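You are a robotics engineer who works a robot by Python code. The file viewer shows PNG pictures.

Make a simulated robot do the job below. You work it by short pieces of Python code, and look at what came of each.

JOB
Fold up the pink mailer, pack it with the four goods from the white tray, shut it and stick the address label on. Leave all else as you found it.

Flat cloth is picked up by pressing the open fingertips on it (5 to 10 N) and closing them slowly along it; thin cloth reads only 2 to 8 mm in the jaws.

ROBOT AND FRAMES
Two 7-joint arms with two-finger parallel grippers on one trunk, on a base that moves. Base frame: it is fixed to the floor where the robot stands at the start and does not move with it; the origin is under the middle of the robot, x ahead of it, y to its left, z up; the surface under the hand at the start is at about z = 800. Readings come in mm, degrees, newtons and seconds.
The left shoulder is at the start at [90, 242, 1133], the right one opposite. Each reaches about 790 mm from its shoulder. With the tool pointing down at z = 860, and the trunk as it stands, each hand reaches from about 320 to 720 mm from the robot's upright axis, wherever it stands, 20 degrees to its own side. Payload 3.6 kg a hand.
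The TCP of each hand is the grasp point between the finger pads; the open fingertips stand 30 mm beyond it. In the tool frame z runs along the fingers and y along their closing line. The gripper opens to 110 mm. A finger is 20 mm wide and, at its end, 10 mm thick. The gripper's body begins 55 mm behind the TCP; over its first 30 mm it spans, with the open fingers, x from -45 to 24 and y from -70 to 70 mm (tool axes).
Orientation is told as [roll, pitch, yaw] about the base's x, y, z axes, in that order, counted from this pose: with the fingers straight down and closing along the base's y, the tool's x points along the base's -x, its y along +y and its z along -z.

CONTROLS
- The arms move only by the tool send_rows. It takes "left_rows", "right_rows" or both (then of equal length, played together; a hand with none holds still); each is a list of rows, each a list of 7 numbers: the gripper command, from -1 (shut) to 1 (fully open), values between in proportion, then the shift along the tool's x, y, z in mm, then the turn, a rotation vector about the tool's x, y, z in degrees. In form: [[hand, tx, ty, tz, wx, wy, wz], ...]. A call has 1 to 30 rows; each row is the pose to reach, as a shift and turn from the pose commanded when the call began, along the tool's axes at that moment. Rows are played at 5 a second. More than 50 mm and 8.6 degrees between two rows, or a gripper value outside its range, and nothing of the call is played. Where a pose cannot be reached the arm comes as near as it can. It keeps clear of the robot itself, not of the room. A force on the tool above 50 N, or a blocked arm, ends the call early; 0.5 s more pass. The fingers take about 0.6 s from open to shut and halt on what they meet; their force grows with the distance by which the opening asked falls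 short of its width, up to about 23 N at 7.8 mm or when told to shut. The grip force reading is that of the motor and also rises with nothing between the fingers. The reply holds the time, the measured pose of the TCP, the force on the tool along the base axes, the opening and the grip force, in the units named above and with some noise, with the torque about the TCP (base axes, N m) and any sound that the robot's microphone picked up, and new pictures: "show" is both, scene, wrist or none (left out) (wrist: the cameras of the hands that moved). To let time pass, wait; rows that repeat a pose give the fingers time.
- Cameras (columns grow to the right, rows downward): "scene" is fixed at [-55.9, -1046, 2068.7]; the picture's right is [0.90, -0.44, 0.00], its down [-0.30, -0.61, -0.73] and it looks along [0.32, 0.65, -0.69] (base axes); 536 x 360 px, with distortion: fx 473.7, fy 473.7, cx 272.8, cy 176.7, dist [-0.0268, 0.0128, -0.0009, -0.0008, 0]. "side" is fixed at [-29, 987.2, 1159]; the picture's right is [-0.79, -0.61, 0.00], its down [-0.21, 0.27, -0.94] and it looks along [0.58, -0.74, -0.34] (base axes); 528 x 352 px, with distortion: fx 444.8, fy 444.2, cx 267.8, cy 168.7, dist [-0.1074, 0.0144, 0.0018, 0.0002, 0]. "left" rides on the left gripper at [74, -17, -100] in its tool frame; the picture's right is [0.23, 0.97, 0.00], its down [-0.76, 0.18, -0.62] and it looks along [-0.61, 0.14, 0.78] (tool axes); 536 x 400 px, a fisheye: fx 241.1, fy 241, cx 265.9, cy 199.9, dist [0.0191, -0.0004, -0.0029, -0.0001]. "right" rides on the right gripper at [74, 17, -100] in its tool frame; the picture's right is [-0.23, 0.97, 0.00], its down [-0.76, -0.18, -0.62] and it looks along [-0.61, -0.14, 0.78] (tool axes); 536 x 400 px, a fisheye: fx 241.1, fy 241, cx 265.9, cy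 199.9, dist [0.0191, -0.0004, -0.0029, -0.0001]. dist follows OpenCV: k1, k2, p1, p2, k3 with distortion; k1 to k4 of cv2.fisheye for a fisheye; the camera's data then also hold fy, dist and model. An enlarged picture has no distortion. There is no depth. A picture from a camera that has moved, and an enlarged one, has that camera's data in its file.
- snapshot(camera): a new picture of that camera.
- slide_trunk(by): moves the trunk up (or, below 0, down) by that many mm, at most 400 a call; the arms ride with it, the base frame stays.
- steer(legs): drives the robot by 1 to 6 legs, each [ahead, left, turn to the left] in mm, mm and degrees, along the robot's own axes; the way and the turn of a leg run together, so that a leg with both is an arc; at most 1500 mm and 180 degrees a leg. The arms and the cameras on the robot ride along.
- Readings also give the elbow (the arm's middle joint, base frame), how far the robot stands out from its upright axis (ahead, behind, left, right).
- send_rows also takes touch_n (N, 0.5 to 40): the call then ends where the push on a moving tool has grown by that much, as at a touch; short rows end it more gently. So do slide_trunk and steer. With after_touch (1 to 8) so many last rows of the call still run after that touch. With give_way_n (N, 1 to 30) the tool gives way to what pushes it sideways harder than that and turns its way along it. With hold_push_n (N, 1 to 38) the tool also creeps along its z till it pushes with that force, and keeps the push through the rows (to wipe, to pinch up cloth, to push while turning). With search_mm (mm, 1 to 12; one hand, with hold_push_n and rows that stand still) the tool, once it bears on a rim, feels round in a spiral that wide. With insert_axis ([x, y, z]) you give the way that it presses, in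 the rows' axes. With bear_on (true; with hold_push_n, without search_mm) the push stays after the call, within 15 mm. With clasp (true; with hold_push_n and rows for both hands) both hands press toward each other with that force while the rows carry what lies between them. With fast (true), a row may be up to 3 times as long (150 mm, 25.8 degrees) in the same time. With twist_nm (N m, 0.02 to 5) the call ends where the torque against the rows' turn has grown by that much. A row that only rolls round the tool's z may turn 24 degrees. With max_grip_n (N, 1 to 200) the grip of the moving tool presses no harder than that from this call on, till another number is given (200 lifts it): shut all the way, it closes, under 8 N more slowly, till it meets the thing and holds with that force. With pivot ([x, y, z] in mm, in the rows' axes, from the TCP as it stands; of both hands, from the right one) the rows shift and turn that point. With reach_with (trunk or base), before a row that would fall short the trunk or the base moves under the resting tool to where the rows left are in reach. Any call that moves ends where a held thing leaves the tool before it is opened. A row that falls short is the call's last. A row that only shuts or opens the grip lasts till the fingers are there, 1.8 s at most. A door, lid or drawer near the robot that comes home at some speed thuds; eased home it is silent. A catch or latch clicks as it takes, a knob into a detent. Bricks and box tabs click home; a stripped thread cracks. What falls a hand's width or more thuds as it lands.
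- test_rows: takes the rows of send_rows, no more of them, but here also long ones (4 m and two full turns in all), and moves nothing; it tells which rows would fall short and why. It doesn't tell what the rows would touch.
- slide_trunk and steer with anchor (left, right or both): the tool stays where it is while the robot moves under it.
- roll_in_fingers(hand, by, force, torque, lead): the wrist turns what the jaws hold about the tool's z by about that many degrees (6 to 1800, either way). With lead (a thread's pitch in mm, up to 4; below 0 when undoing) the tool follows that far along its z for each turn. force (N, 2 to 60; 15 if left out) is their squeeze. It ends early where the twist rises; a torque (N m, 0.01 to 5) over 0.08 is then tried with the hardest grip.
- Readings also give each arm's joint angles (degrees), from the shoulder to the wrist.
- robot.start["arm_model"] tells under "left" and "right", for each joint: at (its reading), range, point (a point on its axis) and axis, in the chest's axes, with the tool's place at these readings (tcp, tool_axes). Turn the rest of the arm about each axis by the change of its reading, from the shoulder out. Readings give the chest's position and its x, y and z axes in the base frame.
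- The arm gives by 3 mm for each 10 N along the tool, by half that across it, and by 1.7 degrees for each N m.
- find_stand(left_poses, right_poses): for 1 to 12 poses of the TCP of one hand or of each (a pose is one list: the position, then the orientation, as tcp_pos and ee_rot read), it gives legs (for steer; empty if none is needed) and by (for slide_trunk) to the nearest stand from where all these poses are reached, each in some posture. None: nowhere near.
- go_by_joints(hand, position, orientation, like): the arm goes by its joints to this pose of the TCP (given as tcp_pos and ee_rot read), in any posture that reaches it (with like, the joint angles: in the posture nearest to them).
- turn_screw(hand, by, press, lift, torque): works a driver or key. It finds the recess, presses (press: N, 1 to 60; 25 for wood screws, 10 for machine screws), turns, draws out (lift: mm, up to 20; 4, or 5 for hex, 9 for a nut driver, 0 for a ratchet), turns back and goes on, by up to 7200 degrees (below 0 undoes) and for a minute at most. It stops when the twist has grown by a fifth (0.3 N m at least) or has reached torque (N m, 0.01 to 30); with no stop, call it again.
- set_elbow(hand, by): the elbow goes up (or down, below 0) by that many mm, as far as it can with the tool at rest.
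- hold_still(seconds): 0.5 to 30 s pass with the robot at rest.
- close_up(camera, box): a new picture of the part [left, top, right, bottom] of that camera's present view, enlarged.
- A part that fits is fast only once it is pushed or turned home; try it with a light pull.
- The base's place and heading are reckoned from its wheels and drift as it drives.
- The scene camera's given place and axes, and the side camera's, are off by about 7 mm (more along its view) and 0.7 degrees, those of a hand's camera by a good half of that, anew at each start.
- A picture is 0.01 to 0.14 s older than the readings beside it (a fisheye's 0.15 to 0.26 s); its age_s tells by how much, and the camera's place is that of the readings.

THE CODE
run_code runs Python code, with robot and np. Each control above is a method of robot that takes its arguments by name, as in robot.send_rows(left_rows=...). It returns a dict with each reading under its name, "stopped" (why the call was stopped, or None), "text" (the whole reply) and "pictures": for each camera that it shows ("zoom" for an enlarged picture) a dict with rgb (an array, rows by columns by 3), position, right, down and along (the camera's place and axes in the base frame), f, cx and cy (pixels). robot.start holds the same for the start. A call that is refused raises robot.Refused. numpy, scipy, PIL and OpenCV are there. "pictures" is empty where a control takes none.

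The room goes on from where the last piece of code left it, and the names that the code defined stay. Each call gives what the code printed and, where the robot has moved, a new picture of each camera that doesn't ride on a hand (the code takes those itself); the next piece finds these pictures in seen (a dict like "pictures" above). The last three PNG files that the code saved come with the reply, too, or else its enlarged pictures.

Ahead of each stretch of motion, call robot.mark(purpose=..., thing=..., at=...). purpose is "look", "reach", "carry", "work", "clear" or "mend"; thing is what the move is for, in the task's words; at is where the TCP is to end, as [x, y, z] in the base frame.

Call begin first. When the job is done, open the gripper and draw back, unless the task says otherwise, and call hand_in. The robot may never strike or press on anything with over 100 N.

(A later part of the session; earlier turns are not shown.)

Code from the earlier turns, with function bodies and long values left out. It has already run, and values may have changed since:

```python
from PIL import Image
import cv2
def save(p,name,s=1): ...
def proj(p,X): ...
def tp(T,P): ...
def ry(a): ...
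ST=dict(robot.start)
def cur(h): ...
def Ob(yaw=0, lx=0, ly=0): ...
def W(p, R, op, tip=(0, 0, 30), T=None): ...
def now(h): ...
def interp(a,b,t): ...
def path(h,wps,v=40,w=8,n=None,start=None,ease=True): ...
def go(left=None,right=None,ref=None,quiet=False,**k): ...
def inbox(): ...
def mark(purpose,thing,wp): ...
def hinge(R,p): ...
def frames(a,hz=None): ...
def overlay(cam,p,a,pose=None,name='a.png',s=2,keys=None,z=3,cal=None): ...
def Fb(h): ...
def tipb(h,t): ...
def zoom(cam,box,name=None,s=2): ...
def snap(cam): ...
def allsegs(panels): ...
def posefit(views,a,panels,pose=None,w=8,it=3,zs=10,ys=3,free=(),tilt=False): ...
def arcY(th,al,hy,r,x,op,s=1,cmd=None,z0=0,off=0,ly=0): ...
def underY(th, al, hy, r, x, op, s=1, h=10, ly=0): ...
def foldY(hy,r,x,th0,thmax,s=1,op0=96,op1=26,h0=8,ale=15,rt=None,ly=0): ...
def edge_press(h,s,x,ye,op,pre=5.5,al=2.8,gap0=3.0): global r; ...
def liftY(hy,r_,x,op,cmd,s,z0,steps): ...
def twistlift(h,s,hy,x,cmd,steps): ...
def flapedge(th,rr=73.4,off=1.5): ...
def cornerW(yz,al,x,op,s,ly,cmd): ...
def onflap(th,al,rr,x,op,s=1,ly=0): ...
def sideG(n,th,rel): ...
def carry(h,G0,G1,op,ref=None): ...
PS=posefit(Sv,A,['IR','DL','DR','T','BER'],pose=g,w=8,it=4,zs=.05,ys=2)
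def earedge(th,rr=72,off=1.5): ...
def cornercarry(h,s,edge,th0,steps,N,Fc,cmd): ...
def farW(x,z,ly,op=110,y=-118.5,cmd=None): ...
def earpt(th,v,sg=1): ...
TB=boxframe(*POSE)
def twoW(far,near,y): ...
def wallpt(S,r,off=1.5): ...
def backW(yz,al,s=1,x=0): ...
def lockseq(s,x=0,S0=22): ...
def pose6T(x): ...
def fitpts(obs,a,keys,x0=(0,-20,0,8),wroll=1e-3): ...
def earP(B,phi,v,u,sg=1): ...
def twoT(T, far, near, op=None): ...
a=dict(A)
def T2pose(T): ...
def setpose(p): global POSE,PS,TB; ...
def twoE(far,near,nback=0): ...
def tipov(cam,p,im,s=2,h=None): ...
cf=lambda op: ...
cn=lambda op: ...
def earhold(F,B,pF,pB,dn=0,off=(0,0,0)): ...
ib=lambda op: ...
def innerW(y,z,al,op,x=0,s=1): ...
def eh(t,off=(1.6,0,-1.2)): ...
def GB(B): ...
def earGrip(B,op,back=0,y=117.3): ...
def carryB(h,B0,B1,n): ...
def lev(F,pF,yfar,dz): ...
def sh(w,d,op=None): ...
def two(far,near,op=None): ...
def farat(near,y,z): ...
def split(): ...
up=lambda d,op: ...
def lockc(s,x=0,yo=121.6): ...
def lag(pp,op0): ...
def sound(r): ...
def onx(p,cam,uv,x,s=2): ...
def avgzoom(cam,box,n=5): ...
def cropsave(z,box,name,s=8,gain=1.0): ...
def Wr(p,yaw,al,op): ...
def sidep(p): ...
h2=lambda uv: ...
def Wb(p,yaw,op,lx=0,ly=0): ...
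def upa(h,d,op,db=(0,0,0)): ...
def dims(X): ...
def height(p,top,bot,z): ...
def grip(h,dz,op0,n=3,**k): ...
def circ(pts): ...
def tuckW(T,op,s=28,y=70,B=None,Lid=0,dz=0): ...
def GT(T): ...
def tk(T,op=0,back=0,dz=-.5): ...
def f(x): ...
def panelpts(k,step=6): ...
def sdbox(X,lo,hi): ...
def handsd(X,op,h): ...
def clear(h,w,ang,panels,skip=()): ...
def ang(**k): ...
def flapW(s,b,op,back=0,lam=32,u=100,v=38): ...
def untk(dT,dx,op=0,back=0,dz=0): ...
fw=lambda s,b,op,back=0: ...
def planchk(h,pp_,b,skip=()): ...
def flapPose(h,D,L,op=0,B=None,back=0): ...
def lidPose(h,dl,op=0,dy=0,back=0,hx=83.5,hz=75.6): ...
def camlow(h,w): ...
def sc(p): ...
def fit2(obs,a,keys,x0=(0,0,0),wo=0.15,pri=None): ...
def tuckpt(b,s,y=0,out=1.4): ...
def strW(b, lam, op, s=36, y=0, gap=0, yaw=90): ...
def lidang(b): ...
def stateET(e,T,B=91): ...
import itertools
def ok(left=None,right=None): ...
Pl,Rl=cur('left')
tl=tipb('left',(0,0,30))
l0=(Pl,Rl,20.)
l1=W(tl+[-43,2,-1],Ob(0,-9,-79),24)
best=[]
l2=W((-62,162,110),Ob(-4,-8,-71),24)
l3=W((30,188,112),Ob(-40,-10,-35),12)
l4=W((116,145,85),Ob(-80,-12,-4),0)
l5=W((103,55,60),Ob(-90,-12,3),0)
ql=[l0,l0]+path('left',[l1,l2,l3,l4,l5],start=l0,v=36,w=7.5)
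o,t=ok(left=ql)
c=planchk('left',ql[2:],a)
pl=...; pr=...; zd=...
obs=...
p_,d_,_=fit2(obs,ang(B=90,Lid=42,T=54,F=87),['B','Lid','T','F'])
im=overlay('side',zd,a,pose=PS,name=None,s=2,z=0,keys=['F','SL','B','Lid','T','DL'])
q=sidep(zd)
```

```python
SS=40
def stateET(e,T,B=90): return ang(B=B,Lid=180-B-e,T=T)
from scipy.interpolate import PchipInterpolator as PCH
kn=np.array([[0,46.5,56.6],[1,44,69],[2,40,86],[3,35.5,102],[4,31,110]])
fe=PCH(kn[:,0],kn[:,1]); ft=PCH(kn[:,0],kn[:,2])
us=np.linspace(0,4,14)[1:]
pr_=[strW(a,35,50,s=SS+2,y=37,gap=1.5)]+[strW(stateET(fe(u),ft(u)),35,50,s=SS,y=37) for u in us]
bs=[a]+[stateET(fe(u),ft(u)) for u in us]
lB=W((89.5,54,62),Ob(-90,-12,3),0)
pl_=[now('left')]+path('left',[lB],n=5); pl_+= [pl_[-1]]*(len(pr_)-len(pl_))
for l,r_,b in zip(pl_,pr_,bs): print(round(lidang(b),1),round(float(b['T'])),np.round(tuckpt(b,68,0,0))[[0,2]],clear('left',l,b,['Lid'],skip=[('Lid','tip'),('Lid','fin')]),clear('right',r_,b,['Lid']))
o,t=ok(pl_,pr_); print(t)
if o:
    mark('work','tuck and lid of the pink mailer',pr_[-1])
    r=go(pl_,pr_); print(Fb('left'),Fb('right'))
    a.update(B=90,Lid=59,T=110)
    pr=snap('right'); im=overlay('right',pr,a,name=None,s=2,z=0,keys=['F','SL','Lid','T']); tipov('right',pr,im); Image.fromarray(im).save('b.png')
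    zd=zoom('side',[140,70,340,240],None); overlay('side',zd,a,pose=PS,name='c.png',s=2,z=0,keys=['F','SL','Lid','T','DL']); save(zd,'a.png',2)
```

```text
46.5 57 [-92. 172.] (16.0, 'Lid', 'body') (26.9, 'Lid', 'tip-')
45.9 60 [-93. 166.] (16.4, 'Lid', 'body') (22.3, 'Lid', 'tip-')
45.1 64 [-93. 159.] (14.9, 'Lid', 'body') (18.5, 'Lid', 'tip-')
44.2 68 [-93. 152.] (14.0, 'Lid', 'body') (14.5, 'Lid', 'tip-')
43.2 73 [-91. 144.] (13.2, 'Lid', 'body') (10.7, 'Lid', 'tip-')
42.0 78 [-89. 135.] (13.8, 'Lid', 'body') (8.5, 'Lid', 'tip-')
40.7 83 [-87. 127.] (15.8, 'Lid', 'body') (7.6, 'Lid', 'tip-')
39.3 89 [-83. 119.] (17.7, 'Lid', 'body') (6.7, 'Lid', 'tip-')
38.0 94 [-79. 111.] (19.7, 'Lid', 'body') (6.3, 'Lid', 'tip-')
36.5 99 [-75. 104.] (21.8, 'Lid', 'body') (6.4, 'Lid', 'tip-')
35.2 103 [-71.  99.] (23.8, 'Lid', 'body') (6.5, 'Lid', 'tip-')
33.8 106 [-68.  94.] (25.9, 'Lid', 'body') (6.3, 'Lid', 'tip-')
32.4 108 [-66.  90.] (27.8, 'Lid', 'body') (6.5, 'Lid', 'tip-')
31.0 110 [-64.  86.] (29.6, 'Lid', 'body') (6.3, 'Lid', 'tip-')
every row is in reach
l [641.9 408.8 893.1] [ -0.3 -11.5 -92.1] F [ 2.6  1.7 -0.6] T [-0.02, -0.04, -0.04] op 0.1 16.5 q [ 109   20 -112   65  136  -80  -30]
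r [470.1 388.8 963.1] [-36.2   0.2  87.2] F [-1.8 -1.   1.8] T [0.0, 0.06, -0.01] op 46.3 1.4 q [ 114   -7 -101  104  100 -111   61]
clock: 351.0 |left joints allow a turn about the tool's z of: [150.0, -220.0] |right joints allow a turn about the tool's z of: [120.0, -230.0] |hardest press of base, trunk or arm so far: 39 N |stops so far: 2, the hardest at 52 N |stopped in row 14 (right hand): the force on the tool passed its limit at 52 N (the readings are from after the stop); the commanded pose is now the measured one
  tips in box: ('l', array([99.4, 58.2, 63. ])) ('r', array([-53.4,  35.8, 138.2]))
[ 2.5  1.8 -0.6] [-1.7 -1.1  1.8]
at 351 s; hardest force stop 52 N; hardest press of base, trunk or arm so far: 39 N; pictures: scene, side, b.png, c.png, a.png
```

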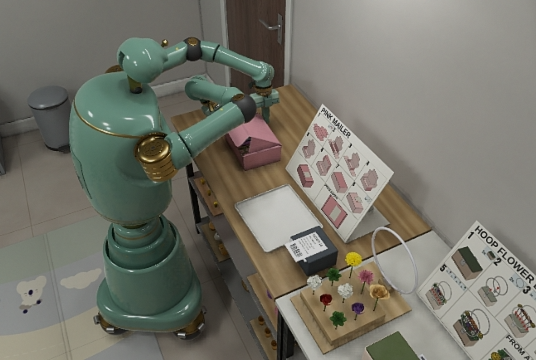

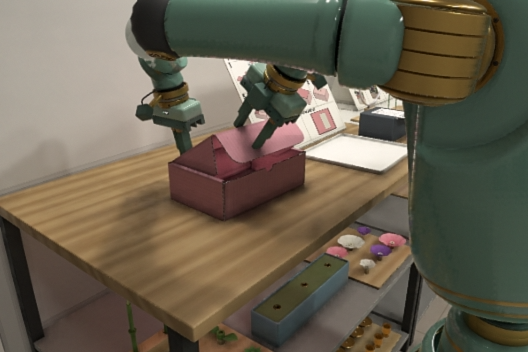

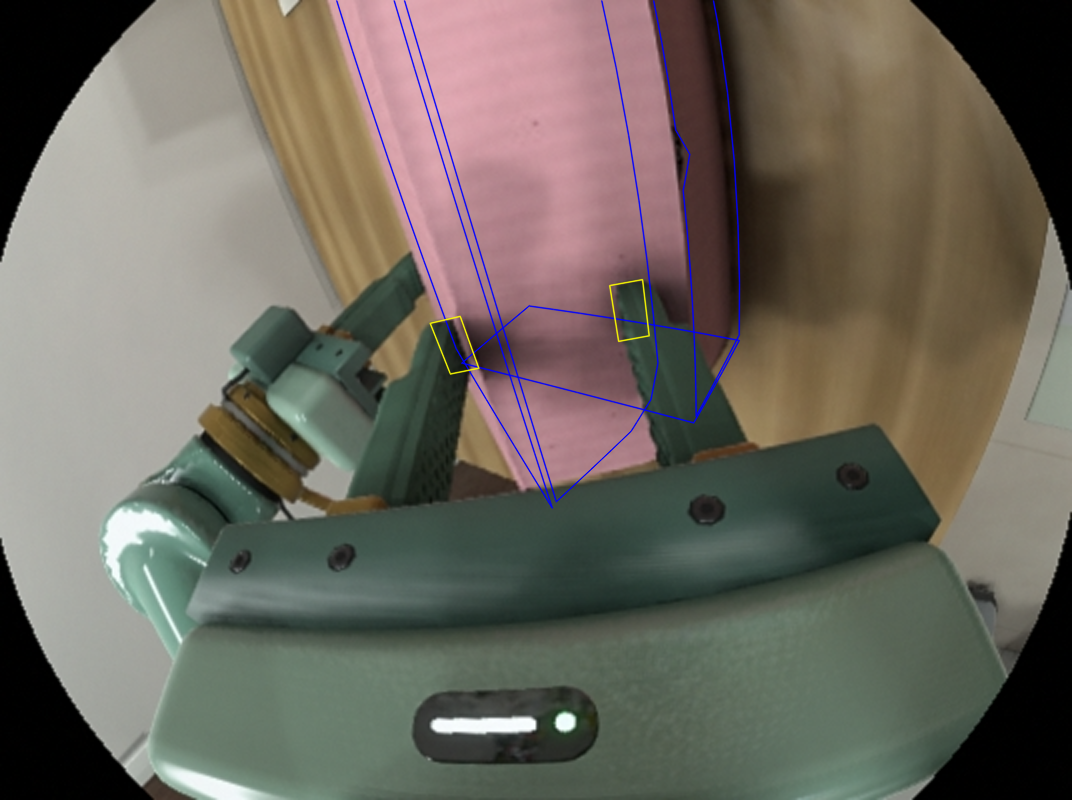

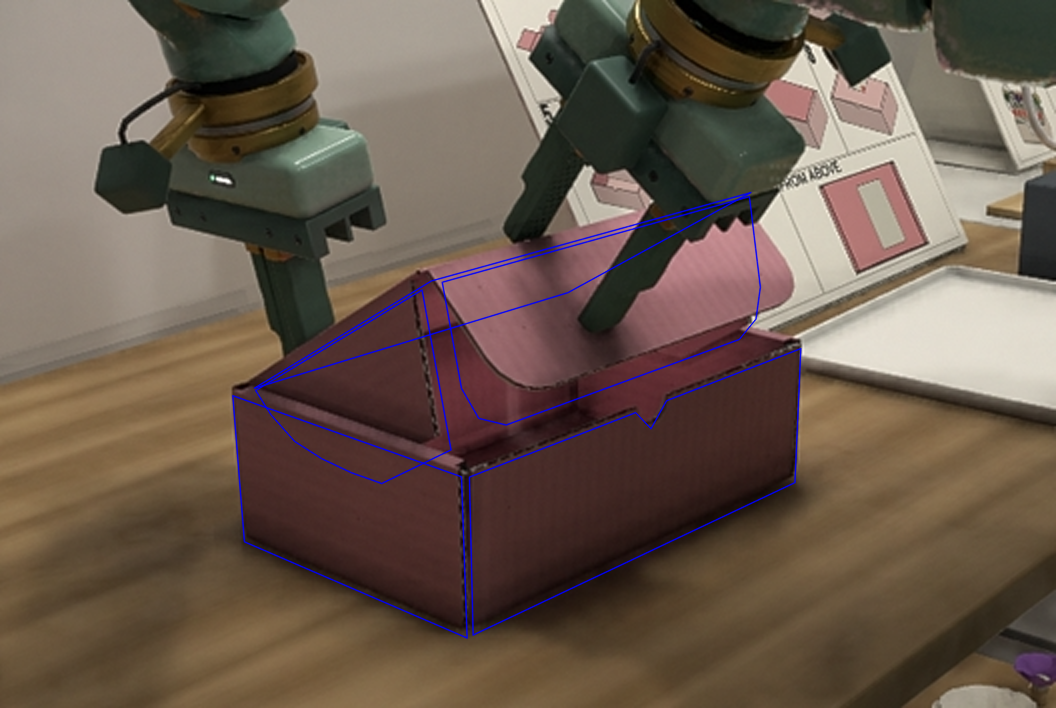

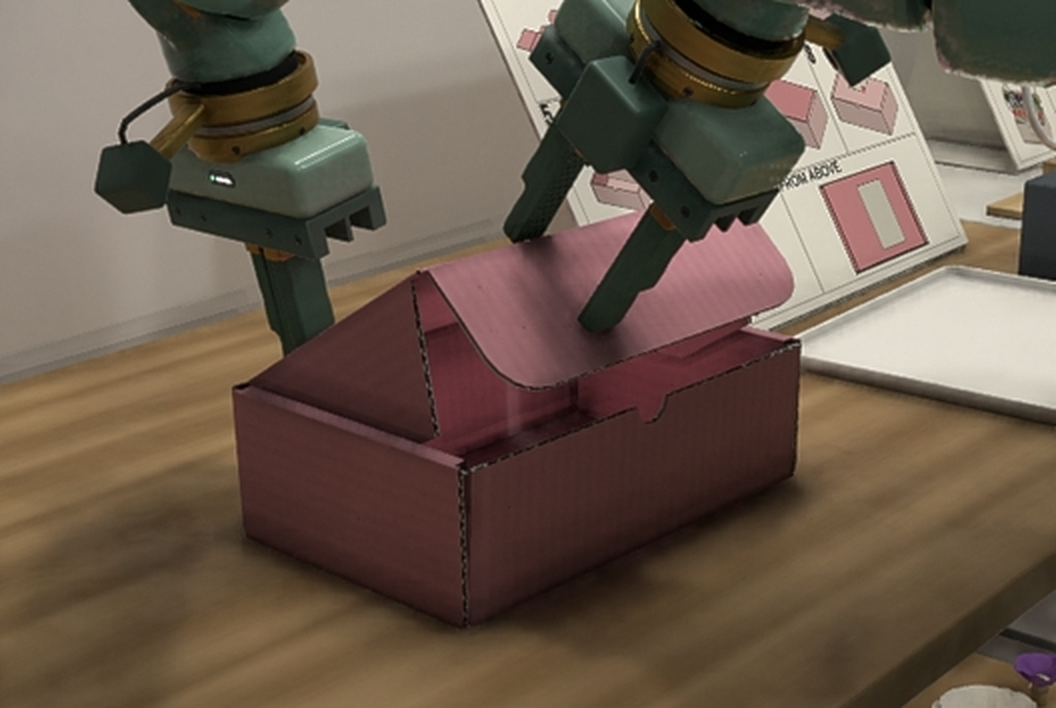

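```python
zr=zoom('right',[190,110,370,270],'b.png',2)
zd2=avgzoom('side',[200,105,290,175],4); save(zd2,'a.png',2)
pl=snap('left')
obs=[('side',zd,2,'Lid',(299,108.5,0),(417,272)),('side',zd,2,'SL',(77.6,195.5,0),(234,389)),('side',zd,2,'SL',(-77.6,195.5,0),(460,467)),
('side',zd,2,'SL',(-77.6,119,0),(464,628)),('side',zd,2,'SL',(77.6,119,0),(245,536)),('side',zd,2,'SR',(-77.6,-195.5,0),(799,341)),('side',zd,2,'SR',(-77.6,-119,0),(796,475)),('side',zd,2,'F',(-139,0,0),(652,420)),
('side',zd,2,'T',(367,82,1.5),(550,386)),('side',zd,2,'T',(367,-82,1.5),(780,307)),('side',zd,2,'DL',(269.7,174,1.5),(437,437)),('side',zd,2,'Lid',(150.5,108.5,0),(247,383))]
p_,d_,_=fit2(obs,ang(B=86,Lid=60,T=82,F=87),['B','Lid','T','F']); print(p_)
b=ang(**d_); print(lidang(b))
im=overlay('left',pl,b,pose=p_,name=None,s=2,z=0,keys=['B','SL','Lid','DL']); tipov('left',pl,im); Image.fromarray(im).save('c.png')
```

```text
[ 5.6 -4.7 -0.  -0.   0.   0. ] {'B': 84.2, 'Lid': 64.4, 'T': 74.2, 'F': 87.6} res [0.2 1.  0.2 1.1 0.4 2.  0.1 2.  1.  0.8 1.3 1.6]
[544.7 344.5  -2.8 800.7]
31.379435814904397
at 351 s; hardest press of base, trunk or arm so far: 39 N; pictures: b.png, a.png, c.png
```

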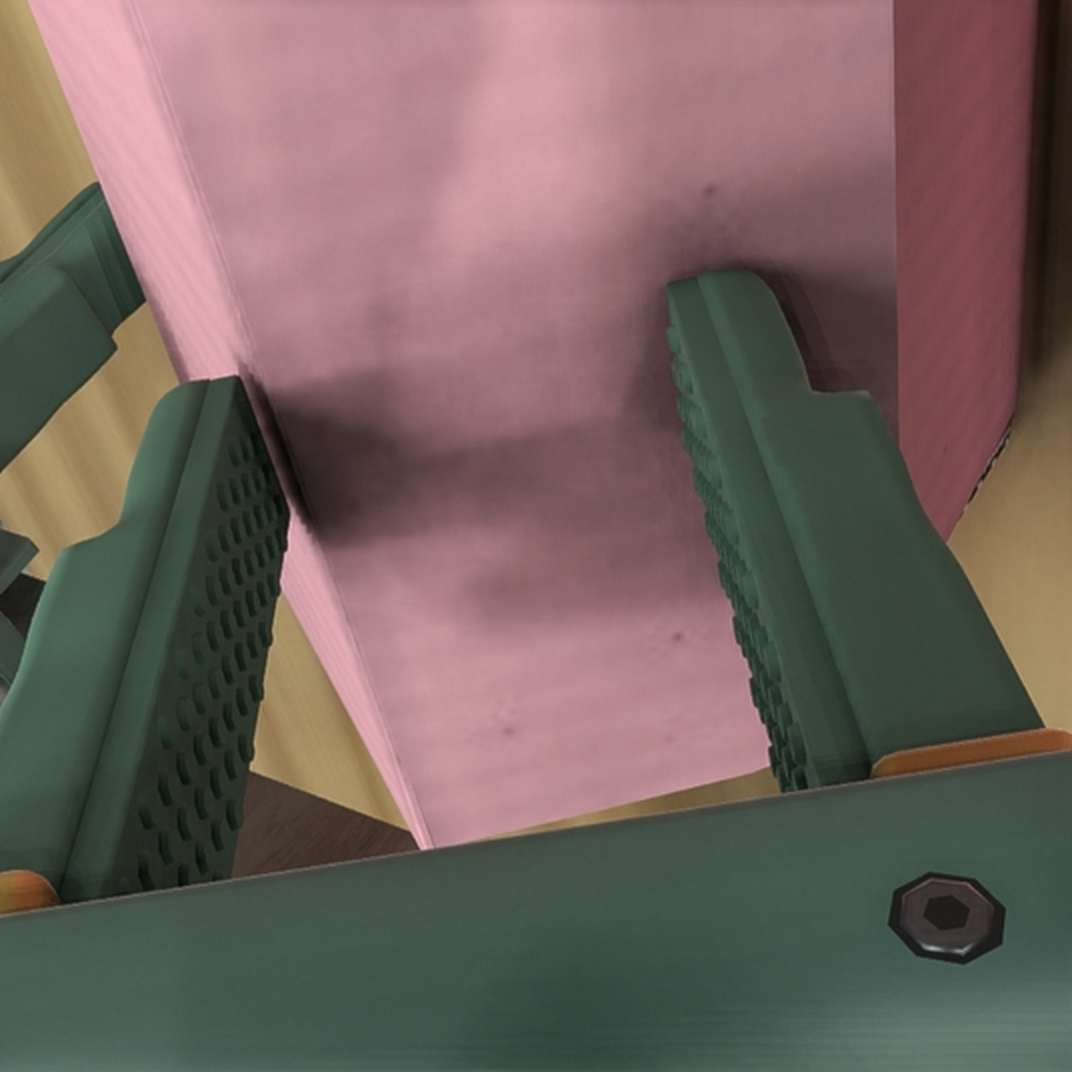

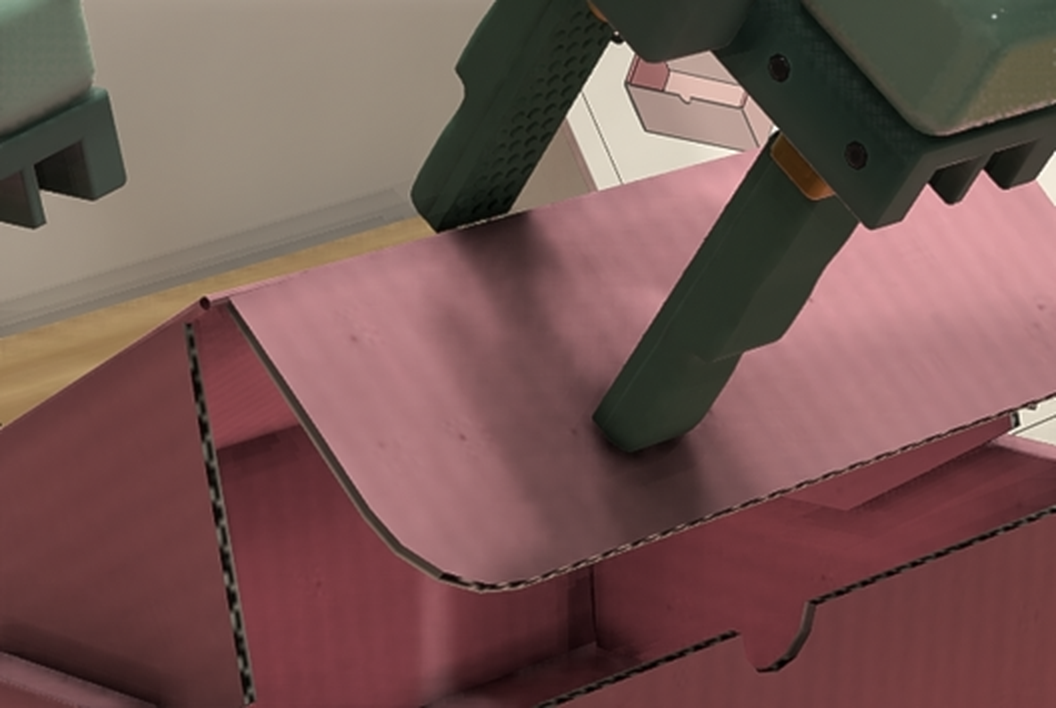

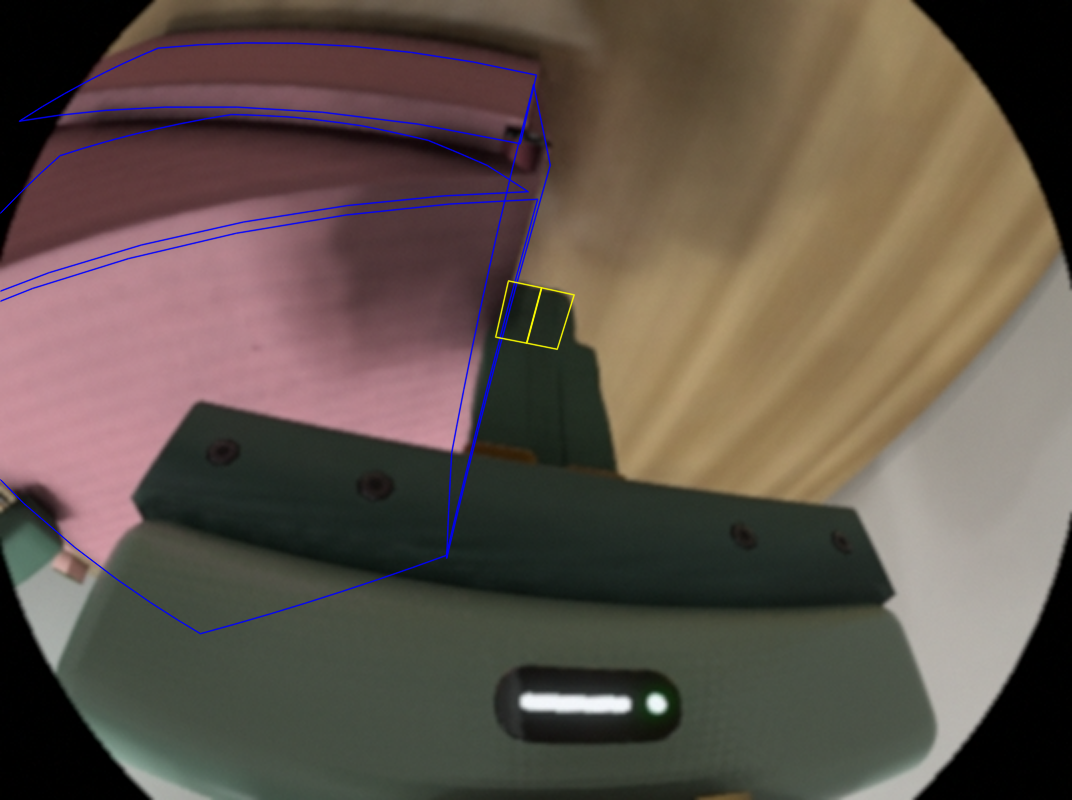

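```python
obs+= [('left',pl,2,'SL',(73.4,197,0),(505,135)),('left',pl,2,'Lid',(150.5,108.5,0),(533,174)),('left',pl,2,'SL',(77.6,119,0),(541,62)),
       ('right',zr,2,'Lid',(299,85,0),(428,848))][:3]
p_,d_,_=fit2(obs,ang(B=86,Lid=62,T=76,F=87),['B','Lid','T','F']); print(p_)
setpose(p_); a.update(d_); print(lidang(a)); inbox()
op=ST['right_opening']
def padedges(w=None):
    P,R,op=(cur('right')+(ST['right_opening'],)) if w is None else w
    Ti=np.linalg.inv(TB); return [tp(Ti,P+R@np.array([0,sg*op/2,30])) for sg in(1,-1)]
pf,pr2=padedges(); print(pf,pr2)
M=frames(a); print('front in T',tp(np.linalg.inv(M['T']),pf)-[299,0,0],'rear in Lid',tp(np.linalg.inv(M['Lid']),pr2)-[299,0,0],'C',tp(M['Lid'],(299,0,1.5)))
print('left finger face x',tipb('left',(0,-10,16)),tipb('left',(0,10,16)),'hinge',tp(M['Lid'],(150.5,0,1.5)))
im=overlay('right',zr,a,name=None,s=2,z=0,keys=['F','Lid','T']); tipov('right',zr,im); Image.fromarray(im).save('b.png')
```

```text
[ 5.2 -3.3  0.1 -0.   0.   0. ] {'B': 85.1, 'Lid': 63.2, 'T': 74.7, 'F': 87.2} res [0.4 1.3 0.6 1.5 1.  1.6 0.9 2.5 1.  0.9 1.7 1.3 1.6 3.9 3.6]
[544.4 345.9  -2.7 800.7]
31.646261381609087
  tips in box: ('l', array([94.3, 61.4, 63. ])) ('r', array([-58.5,  39.2, 138.2]))
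[-77.2  39.2 124.5] [-39.9  39.2 151.9]
front in T [44.1 39.2  0.2] rear in Lid [-4.6 39.2  0.8] C [-44.1   0.  153.6]
left finger face x [84.4 64.1 76.8] [104.4  64.3  76.7] hinge [82.3  0.  75.7]
at 351 s; hardest press of base, trunk or arm so far: 39 N; pictures: b.png
```

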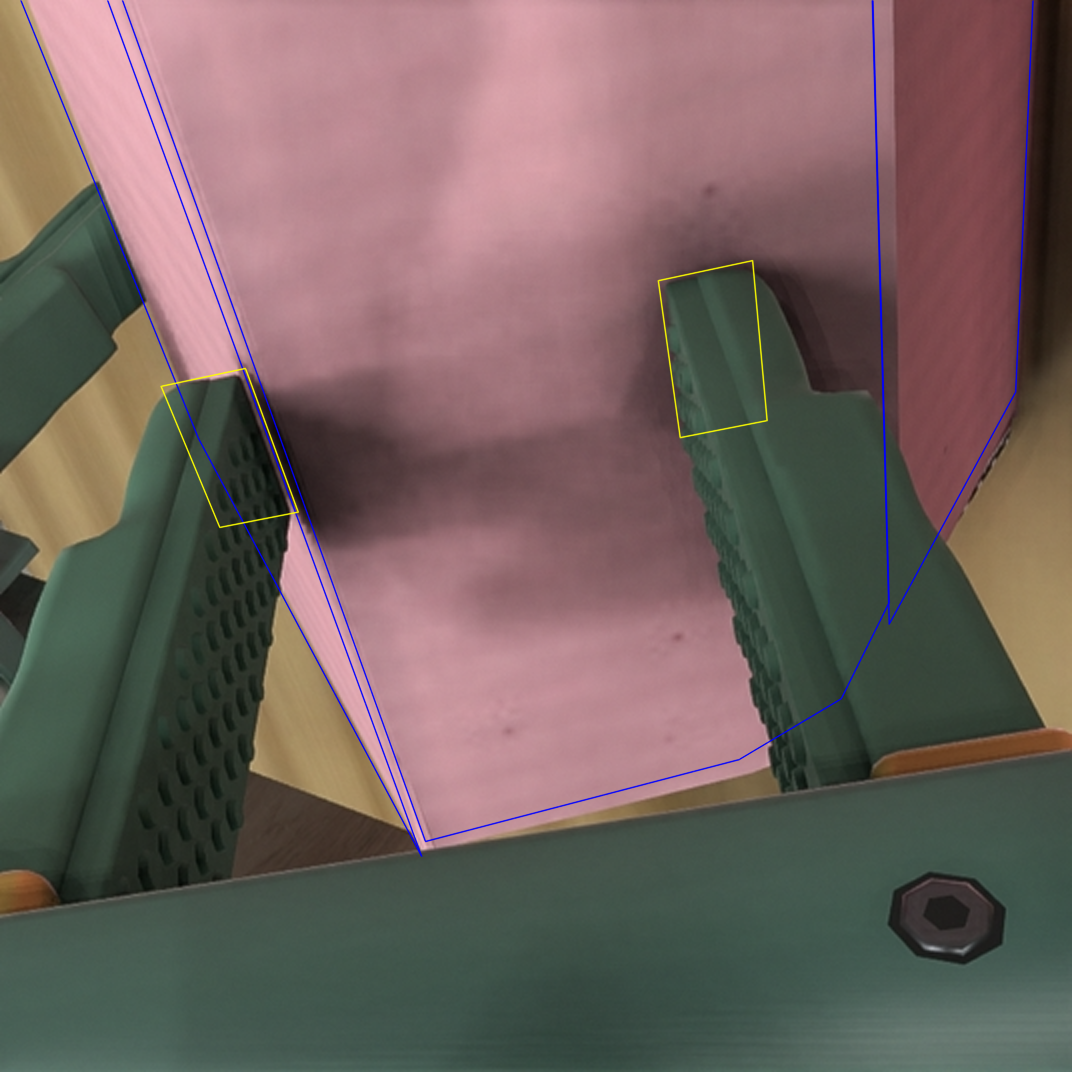

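```python
from scipy.optimize import brentq
Bc=a['B']
def stateET(e,T,B=None): B=Bc if B is None else B; return ang(B=B,Lid=180-B-e,T=T)
def fromFront(p,lam,op): 
    R=Ob(90,0,-lam); sg=1 if R[0,1]<0 else -1; return W(p,R,op,(0,sg*op/2,30))
def fromRear(p,lam,op):
    R=Ob(90,0,-lam); sg=1 if R[0,1]<0 else -1; return W(p,R,op,(0,-sg*op/2,30))
def strad(b,op,s=43,g=1.5,y=39):
    p=tuckpt(b,s,y); Li=np.linalg.inv(frames(b)['Lid'])
    f=lambda l: -tp(Li,p+op*np.array([np.cos(np.radians(l)),0,np.sin(np.radians(l))]))[2]-g
    lam=brentq(f,-20,70); w=fromFront(p,lam,op); d=299-tp(Li,padedges(w)[1])[0]
    return w,lam,d
wA=fromFront(pf,35,60)
seq=[(31.6,77,7),(31.5,81,3),(31.2,87,2),(30.8,93,1.5),(30.2,99,1.5),(29.6,103,1.5),(29,105,1.5)]
pr_=[interp(now('right'),wA,.6)[:2]+(46.3,),wA,wA]
for e,T,g in seq:
    b=stateET(e,T); w,lam,d=strad(b,60,g=g); pr_.append(w); print(e,T,round(lam,1),round(d),np.round(tuckpt(b,68,0,0)),clear('right',w,b,['F']))
pr_=[pr_[0][:2]+(60.,)]+pr_[2:]
o,t=ok(right=pr_); print(t)
mark('mend','tuck of the pink mailer',pr_[-1])
r=go(right=pr_,touch_n=12); print(Fb('left'),Fb('right'))
a.update(stateET(29,105))
pr=snap('right'); im=overlay('right',pr,a,name=None,s=2,z=0,keys=['F','SL','Lid','T']); tipov('right',pr,im); Image.fromarray(im).save('b.png')
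zd=zoom('side',[140,70,340,240],None); overlay('side',zd,a,pose=PS,name='c.png',s=2,z=0,keys=['F','SL','Lid','T','DL'])
```

```text
31.6 77 25.0 22 [-92.   0. 105.] (43.1, 'F', 'tip+')
31.5 81 19.7 29 [-88.   0. 102.] (41.5, 'F', 'tip+')
31.2 87 19.4 34 [-83.   0.  96.] (37.8, 'F', 'tip+')
30.8 93 19.3 39 [-77.   0.  92.] (34.5, 'F', 'tip+')
30.2 99 19.4 44 [-71.   0.  87.] (31.5, 'F', 'tip+')
29.6 103 19.3 48 [-66.   0.  84.] (29.7, 'F', 'tip+')
29 105 19.4 50 [-64.   0.  82.] (28.3, 'F', 'tip+')
every row is in reach
Traceback (most recent call last):
  File "code186", line 22, in <module>
    r=go(right=pr_,touch_n=12); print(Fb('left'),Fb('right'))
  File "code12", line 41, in go
    r=robot.send_rows(**mk(left,right,ref),**k)
Refused: row 3 steps farther than a row can; nothing moved
at 351 s; hardest press of base, trunk or arm so far: 39 N; pictures: scene, side
```

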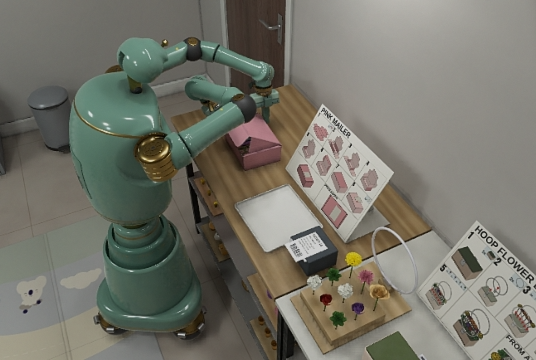

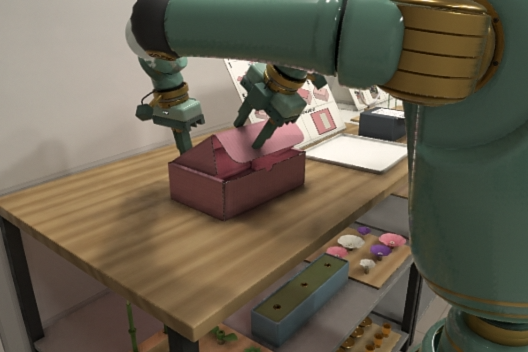

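```python
pr_=pr_[:2]+[interp(pr_[1],pr_[2],.5)]+pr_[2:]
r=go(right=pr_,touch_n=12); print(Fb('left'),Fb('right'))
a.update(stateET(29,105))
pr=snap('right'); im=overlay('right',pr,a,name=None,s=2,z=0,keys=['F','SL','Lid','T']); tipov('right',pr,im); Image.fromarray(im).save('b.png')
zd=zoom('side',[140,70,340,240],None); overlay('side',zd,a,pose=PS,name='c.png',s=2,z=0,keys=['F','SL','Lid','T','DL'])
```

```text
l [638.  407.3 892.7] [ -0.8 -11.5 -92.5] F [3.9 0.8 1.2] T [0.03, -0.02, -0.01] op 0.1 16.4 q [ 108   19 -112   65  137  -80  -30]
r [504.  387.5 948.3] [-18.5  -0.2  87.2] F [-3.7  1.   2.6] T [0.04, 0.14, -0.03] op 60.7 1.7 q [ 106   -4  -94   89  108 -106   39]
clock: 353.8 |right joints allow a turn about the tool's z of: [170.0, -210.0] |hardest press of base, trunk or arm so far: 39 N |stops so far: 2, the hardest at 52 N
  tips in box: ('l', array([90.2, 59.7, 62.6])) ('r', array([-32.8,  39.7, 119.2]))
[3.9 1.  1.2] [-3.7  0.8  2.6]
at 354 s; hardest press of base, trunk or arm so far: 39 N; pictures: scene, side, b.png, c.png
```

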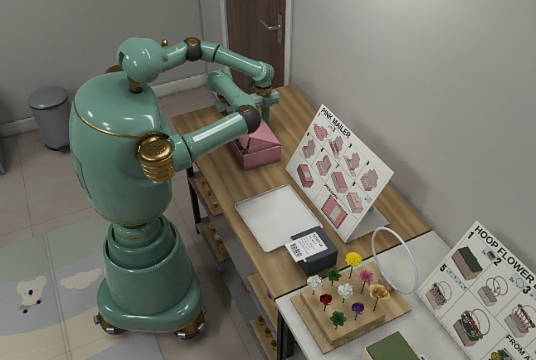

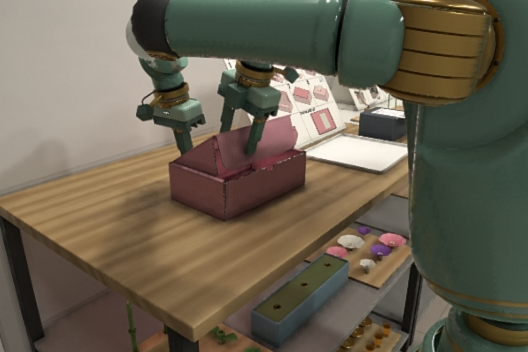

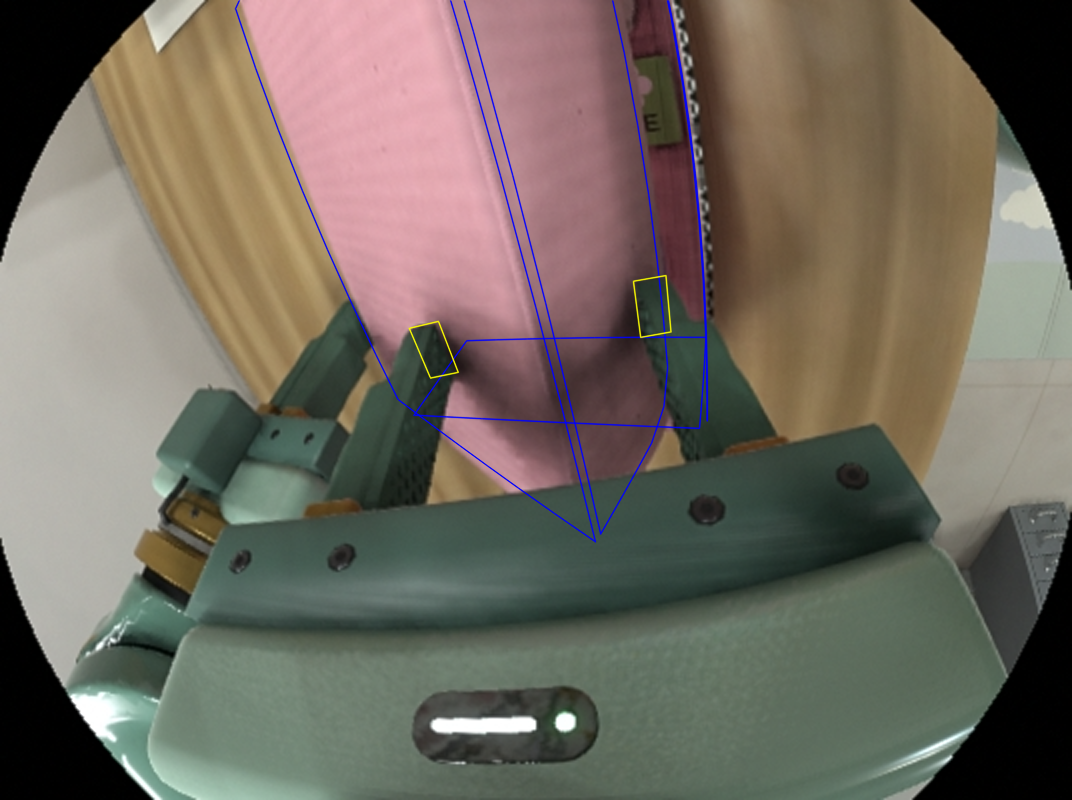

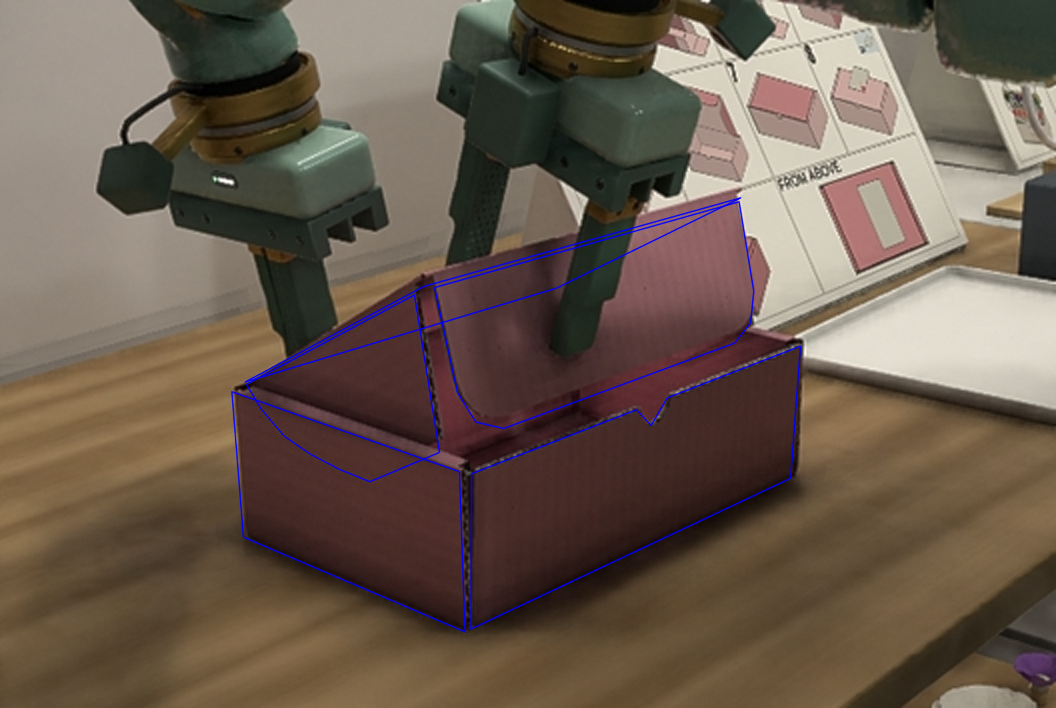

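```python
def aboutHinge(h,dl,hx=80.5,hz=75.7,w=None):
    G=TB@hinge(ry(-dl),(hx,0,hz))@np.linalg.inv(TB); P,R,op=w or now(h); return (tp(G,P),G[:3,:3]@R,op)
pr_=[aboutHinge('right',d) for d in(1.5,4.5,7.5,9.3)]
print(clear('right',pr_[-1],a,['F']),padedges(pr_[-1]))
mark('work','lid of the pink mailer',pr_[-1])
r=go(right=pr_,touch_n=10); print(Fb('left'),Fb('right'))
a.update(stateET(21.7,104,B=86.5))
pr=snap('right'); im=overlay('right',pr,a,name=None,s=2,z=0,keys=['F','SL','Lid','T']); tipov('right',pr,im); Image.fromarray(im).save('b.png')
zd=zoom('side',[140,70,340,240],'a.png',2); overlay('side',zd,a,pose=PS,name='c.png',s=2,z=0,keys=['F','SL','Lid','T','DL'])
```

```text
(7.2, 'F', 'tip+') [array([-64.9,  39.8,  86.3]), array([-11.8,  39.6, 114.3])]
l [637.8 407.  892.5] [ -0.9 -11.6 -92.5] F [2.9 0.2 1.6] T [0.01, -0.04, 0.0] op 0.1 16.3 q [ 108   19 -112   65  137  -80  -30]
r [495.3 387.5 926.8] [-28.3  -0.2  87.5] F [-1.4  0.9  2.8] T [0.0, 0.03, -0.01] op 60.8 2.5 q [ 106   -4  -99   96   97 -105   49]
clock: 355.2 |right joints allow a turn about the tool's z of: [130.0, -210.0] |hardest press of base, trunk or arm so far: 39 N |stops so far: 2, the hardest at 52 N
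  tips in box: ('l', array([90. , 59.3, 62.4])) ('r', array([-36.8,  39.4,  99.7]))
[2.9 0.3 1.6] [-1.4  0.8  2.8]
at 355 s; hardest press of base, trunk or arm so far: 39 N; pictures: scene, side, b.png, a.png, c.png
```

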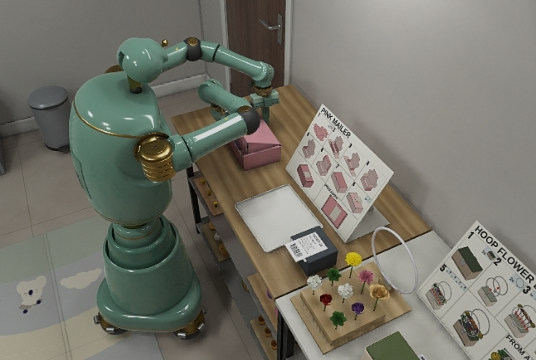

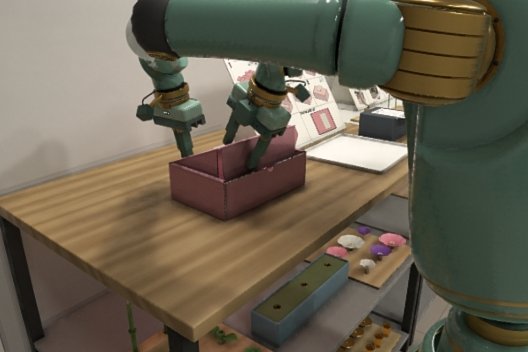

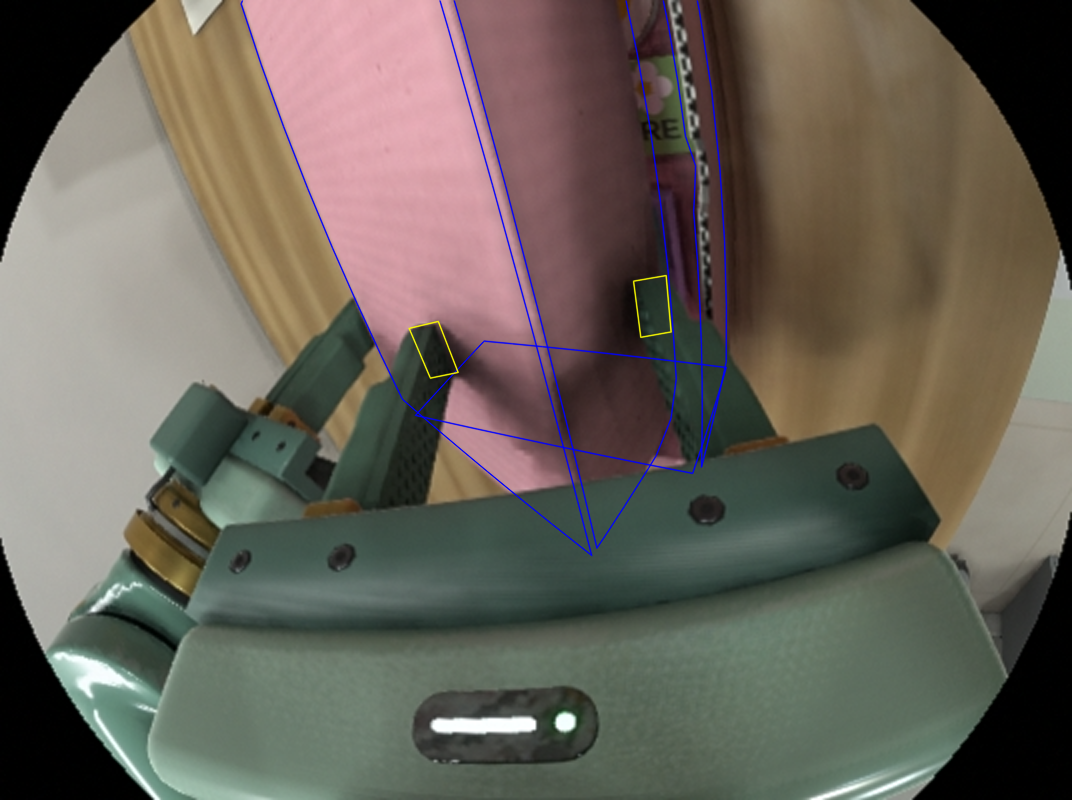

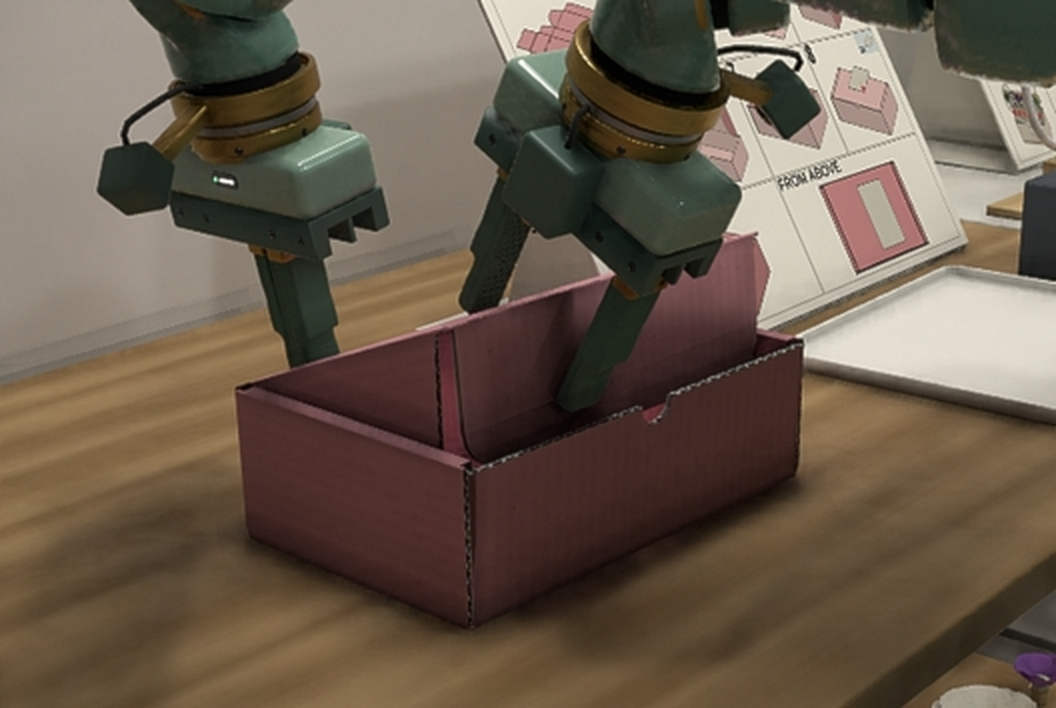

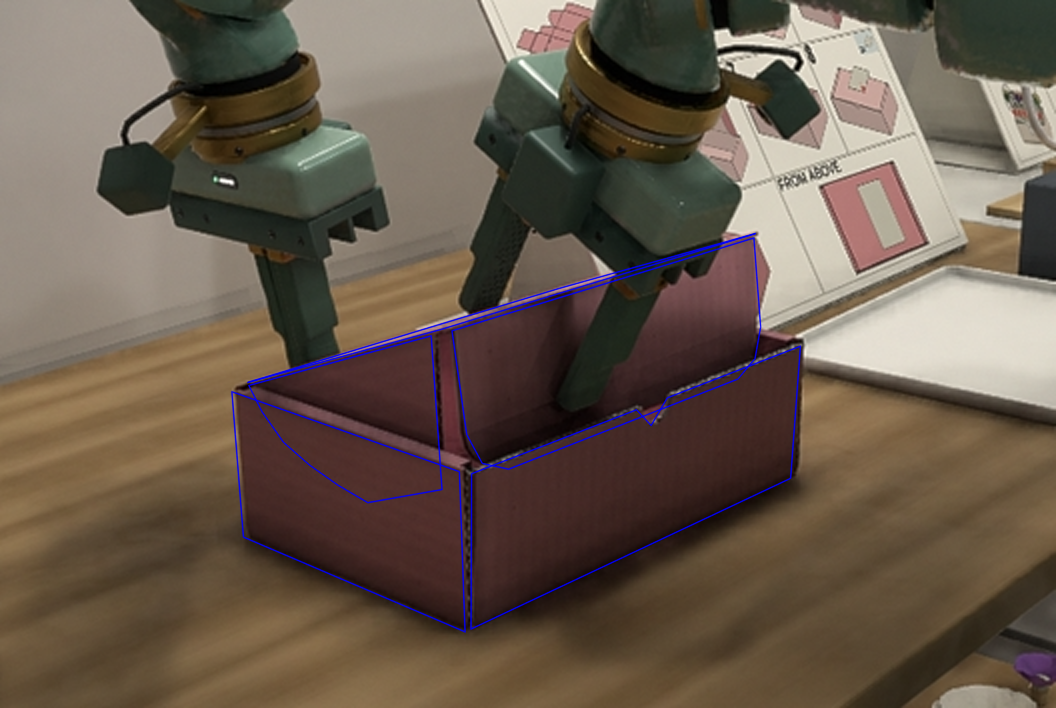

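```python
pf,prr=padedges(); Hh=np.array([80.0,prr[1],75.7]); rr=prr-Hh; rad=np.hypot(rr[0],rr[2]); e0=np.degrees(np.arctan2(rr[2],-rr[0])); print(rad,e0)
def rearAt(e,lam,op): 
    return fromRear(Hh+rad*np.array([-np.cos(np.radians(e)),0,np.sin(np.radians(e))]),lam,op)
seq=[(e0-1,25,62),(e0-3,20,68),(e0-6,15,76),(e0-10,12,82),(e0-14,12,82),(e0-18,12,82),(2.5,12,82),(0.6,12,82)]
pr_=[rearAt(*s) for s in seq]
for w,s in zip(pr_,seq): print(np.round(s,1),[np.round(p[[0,2]],1) for p in padedges(w)],clear('right',w,a,['F']))
pr_l=lag(pr_,60.)
o,t=ok(right=pr_l); print(t)
mark('work','lid of the pink mailer',pr_[-1])
r=go(right=pr_l,touch_n=14); print(Fb('left'),Fb('right'),padedges())
a.update(stateET(0,88,B=87))
pr=snap('right'); save(pr,'b.png',2)
zd=zoom('side',[140,70,340,240],'a.png',2); overlay('side',zd,a,pose=PS,name='c.png',s=2,z=0,keys=['F','SL','Lid'])
```

```text
97.88072921816611 23.098623187843494
[22.1 25.  62. ] [array([-66.9,  86.3]), array([-10.7, 112.5])] (6.3, 'F', 'tip+')
[20.1 20.  68. ] [array([-75.8,  86.1]), array([-11.9, 109.3])] (7.3, 'F', 'tip+')
[17.1 15.  76. ] [array([-87. ,  84.8]), array([-13.6, 104.5])] (10.5, 'F', 'tip+')
[13.1 12.  82. ] [array([-95.5,  80.8]), array([-15.3,  97.9])] (15.4, 'F', 'tip+')
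[ 9.1 12.  82. ] [array([-96.9,  74.1]), array([-16.6,  91.2])] (15.8, 'F', 'tip+')
[ 5.1 12.  82. ] [array([-97.7,  67.3]), array([-17.5,  84.4])] (17.0, 'F', 'tip+')
[ 2.5 12.  82. ] [array([-98. ,  62.9]), array([-17.8,  80. ])] (17.5, 'F', 'tip+')
[ 0.6 12.  82. ] [array([-98.1,  59.7]), array([-17.9,  76.7])] (18.0, 'F', 'tip+')
every row is in reach
l [638.4 406.8 890.9] [ -0.9 -11.6 -92.5] F [ 0.3 -0.4 -0.5] T [0.0, -0.02, 0.01] op 0.1 16.9 q [ 108   19 -112   65  137  -80  -30]
r [483.  387.1 897.8] [-12.5   0.   87.2] F [1.9 0.2 4.5] T [0.01, -0.23, 0.01] op 82.0 1.6 q [ 100   -4  -96   89  107 -102   38]
clock: 357.4 |right joints allow a turn about the tool's z of: [170.0, -210.0] |hardest press of base, trunk or arm so far: 39 N |stops so far: 2, the hardest at 52 N
  tips in box: ('l', array([90.6, 59.2, 60.8])) ('r', array([-56.8,  38.2,  67.8]))
[ 0.3 -0.4 -0.5] [1.9 0.3 4.5] [array([-96.8,  38.3,  58.9]), array([-16.8,  38.1,  76.7])]
at 357 s; hardest press of base, trunk or arm so far: 39 N; pictures: scene, side, b.png, a.png, c.png
```

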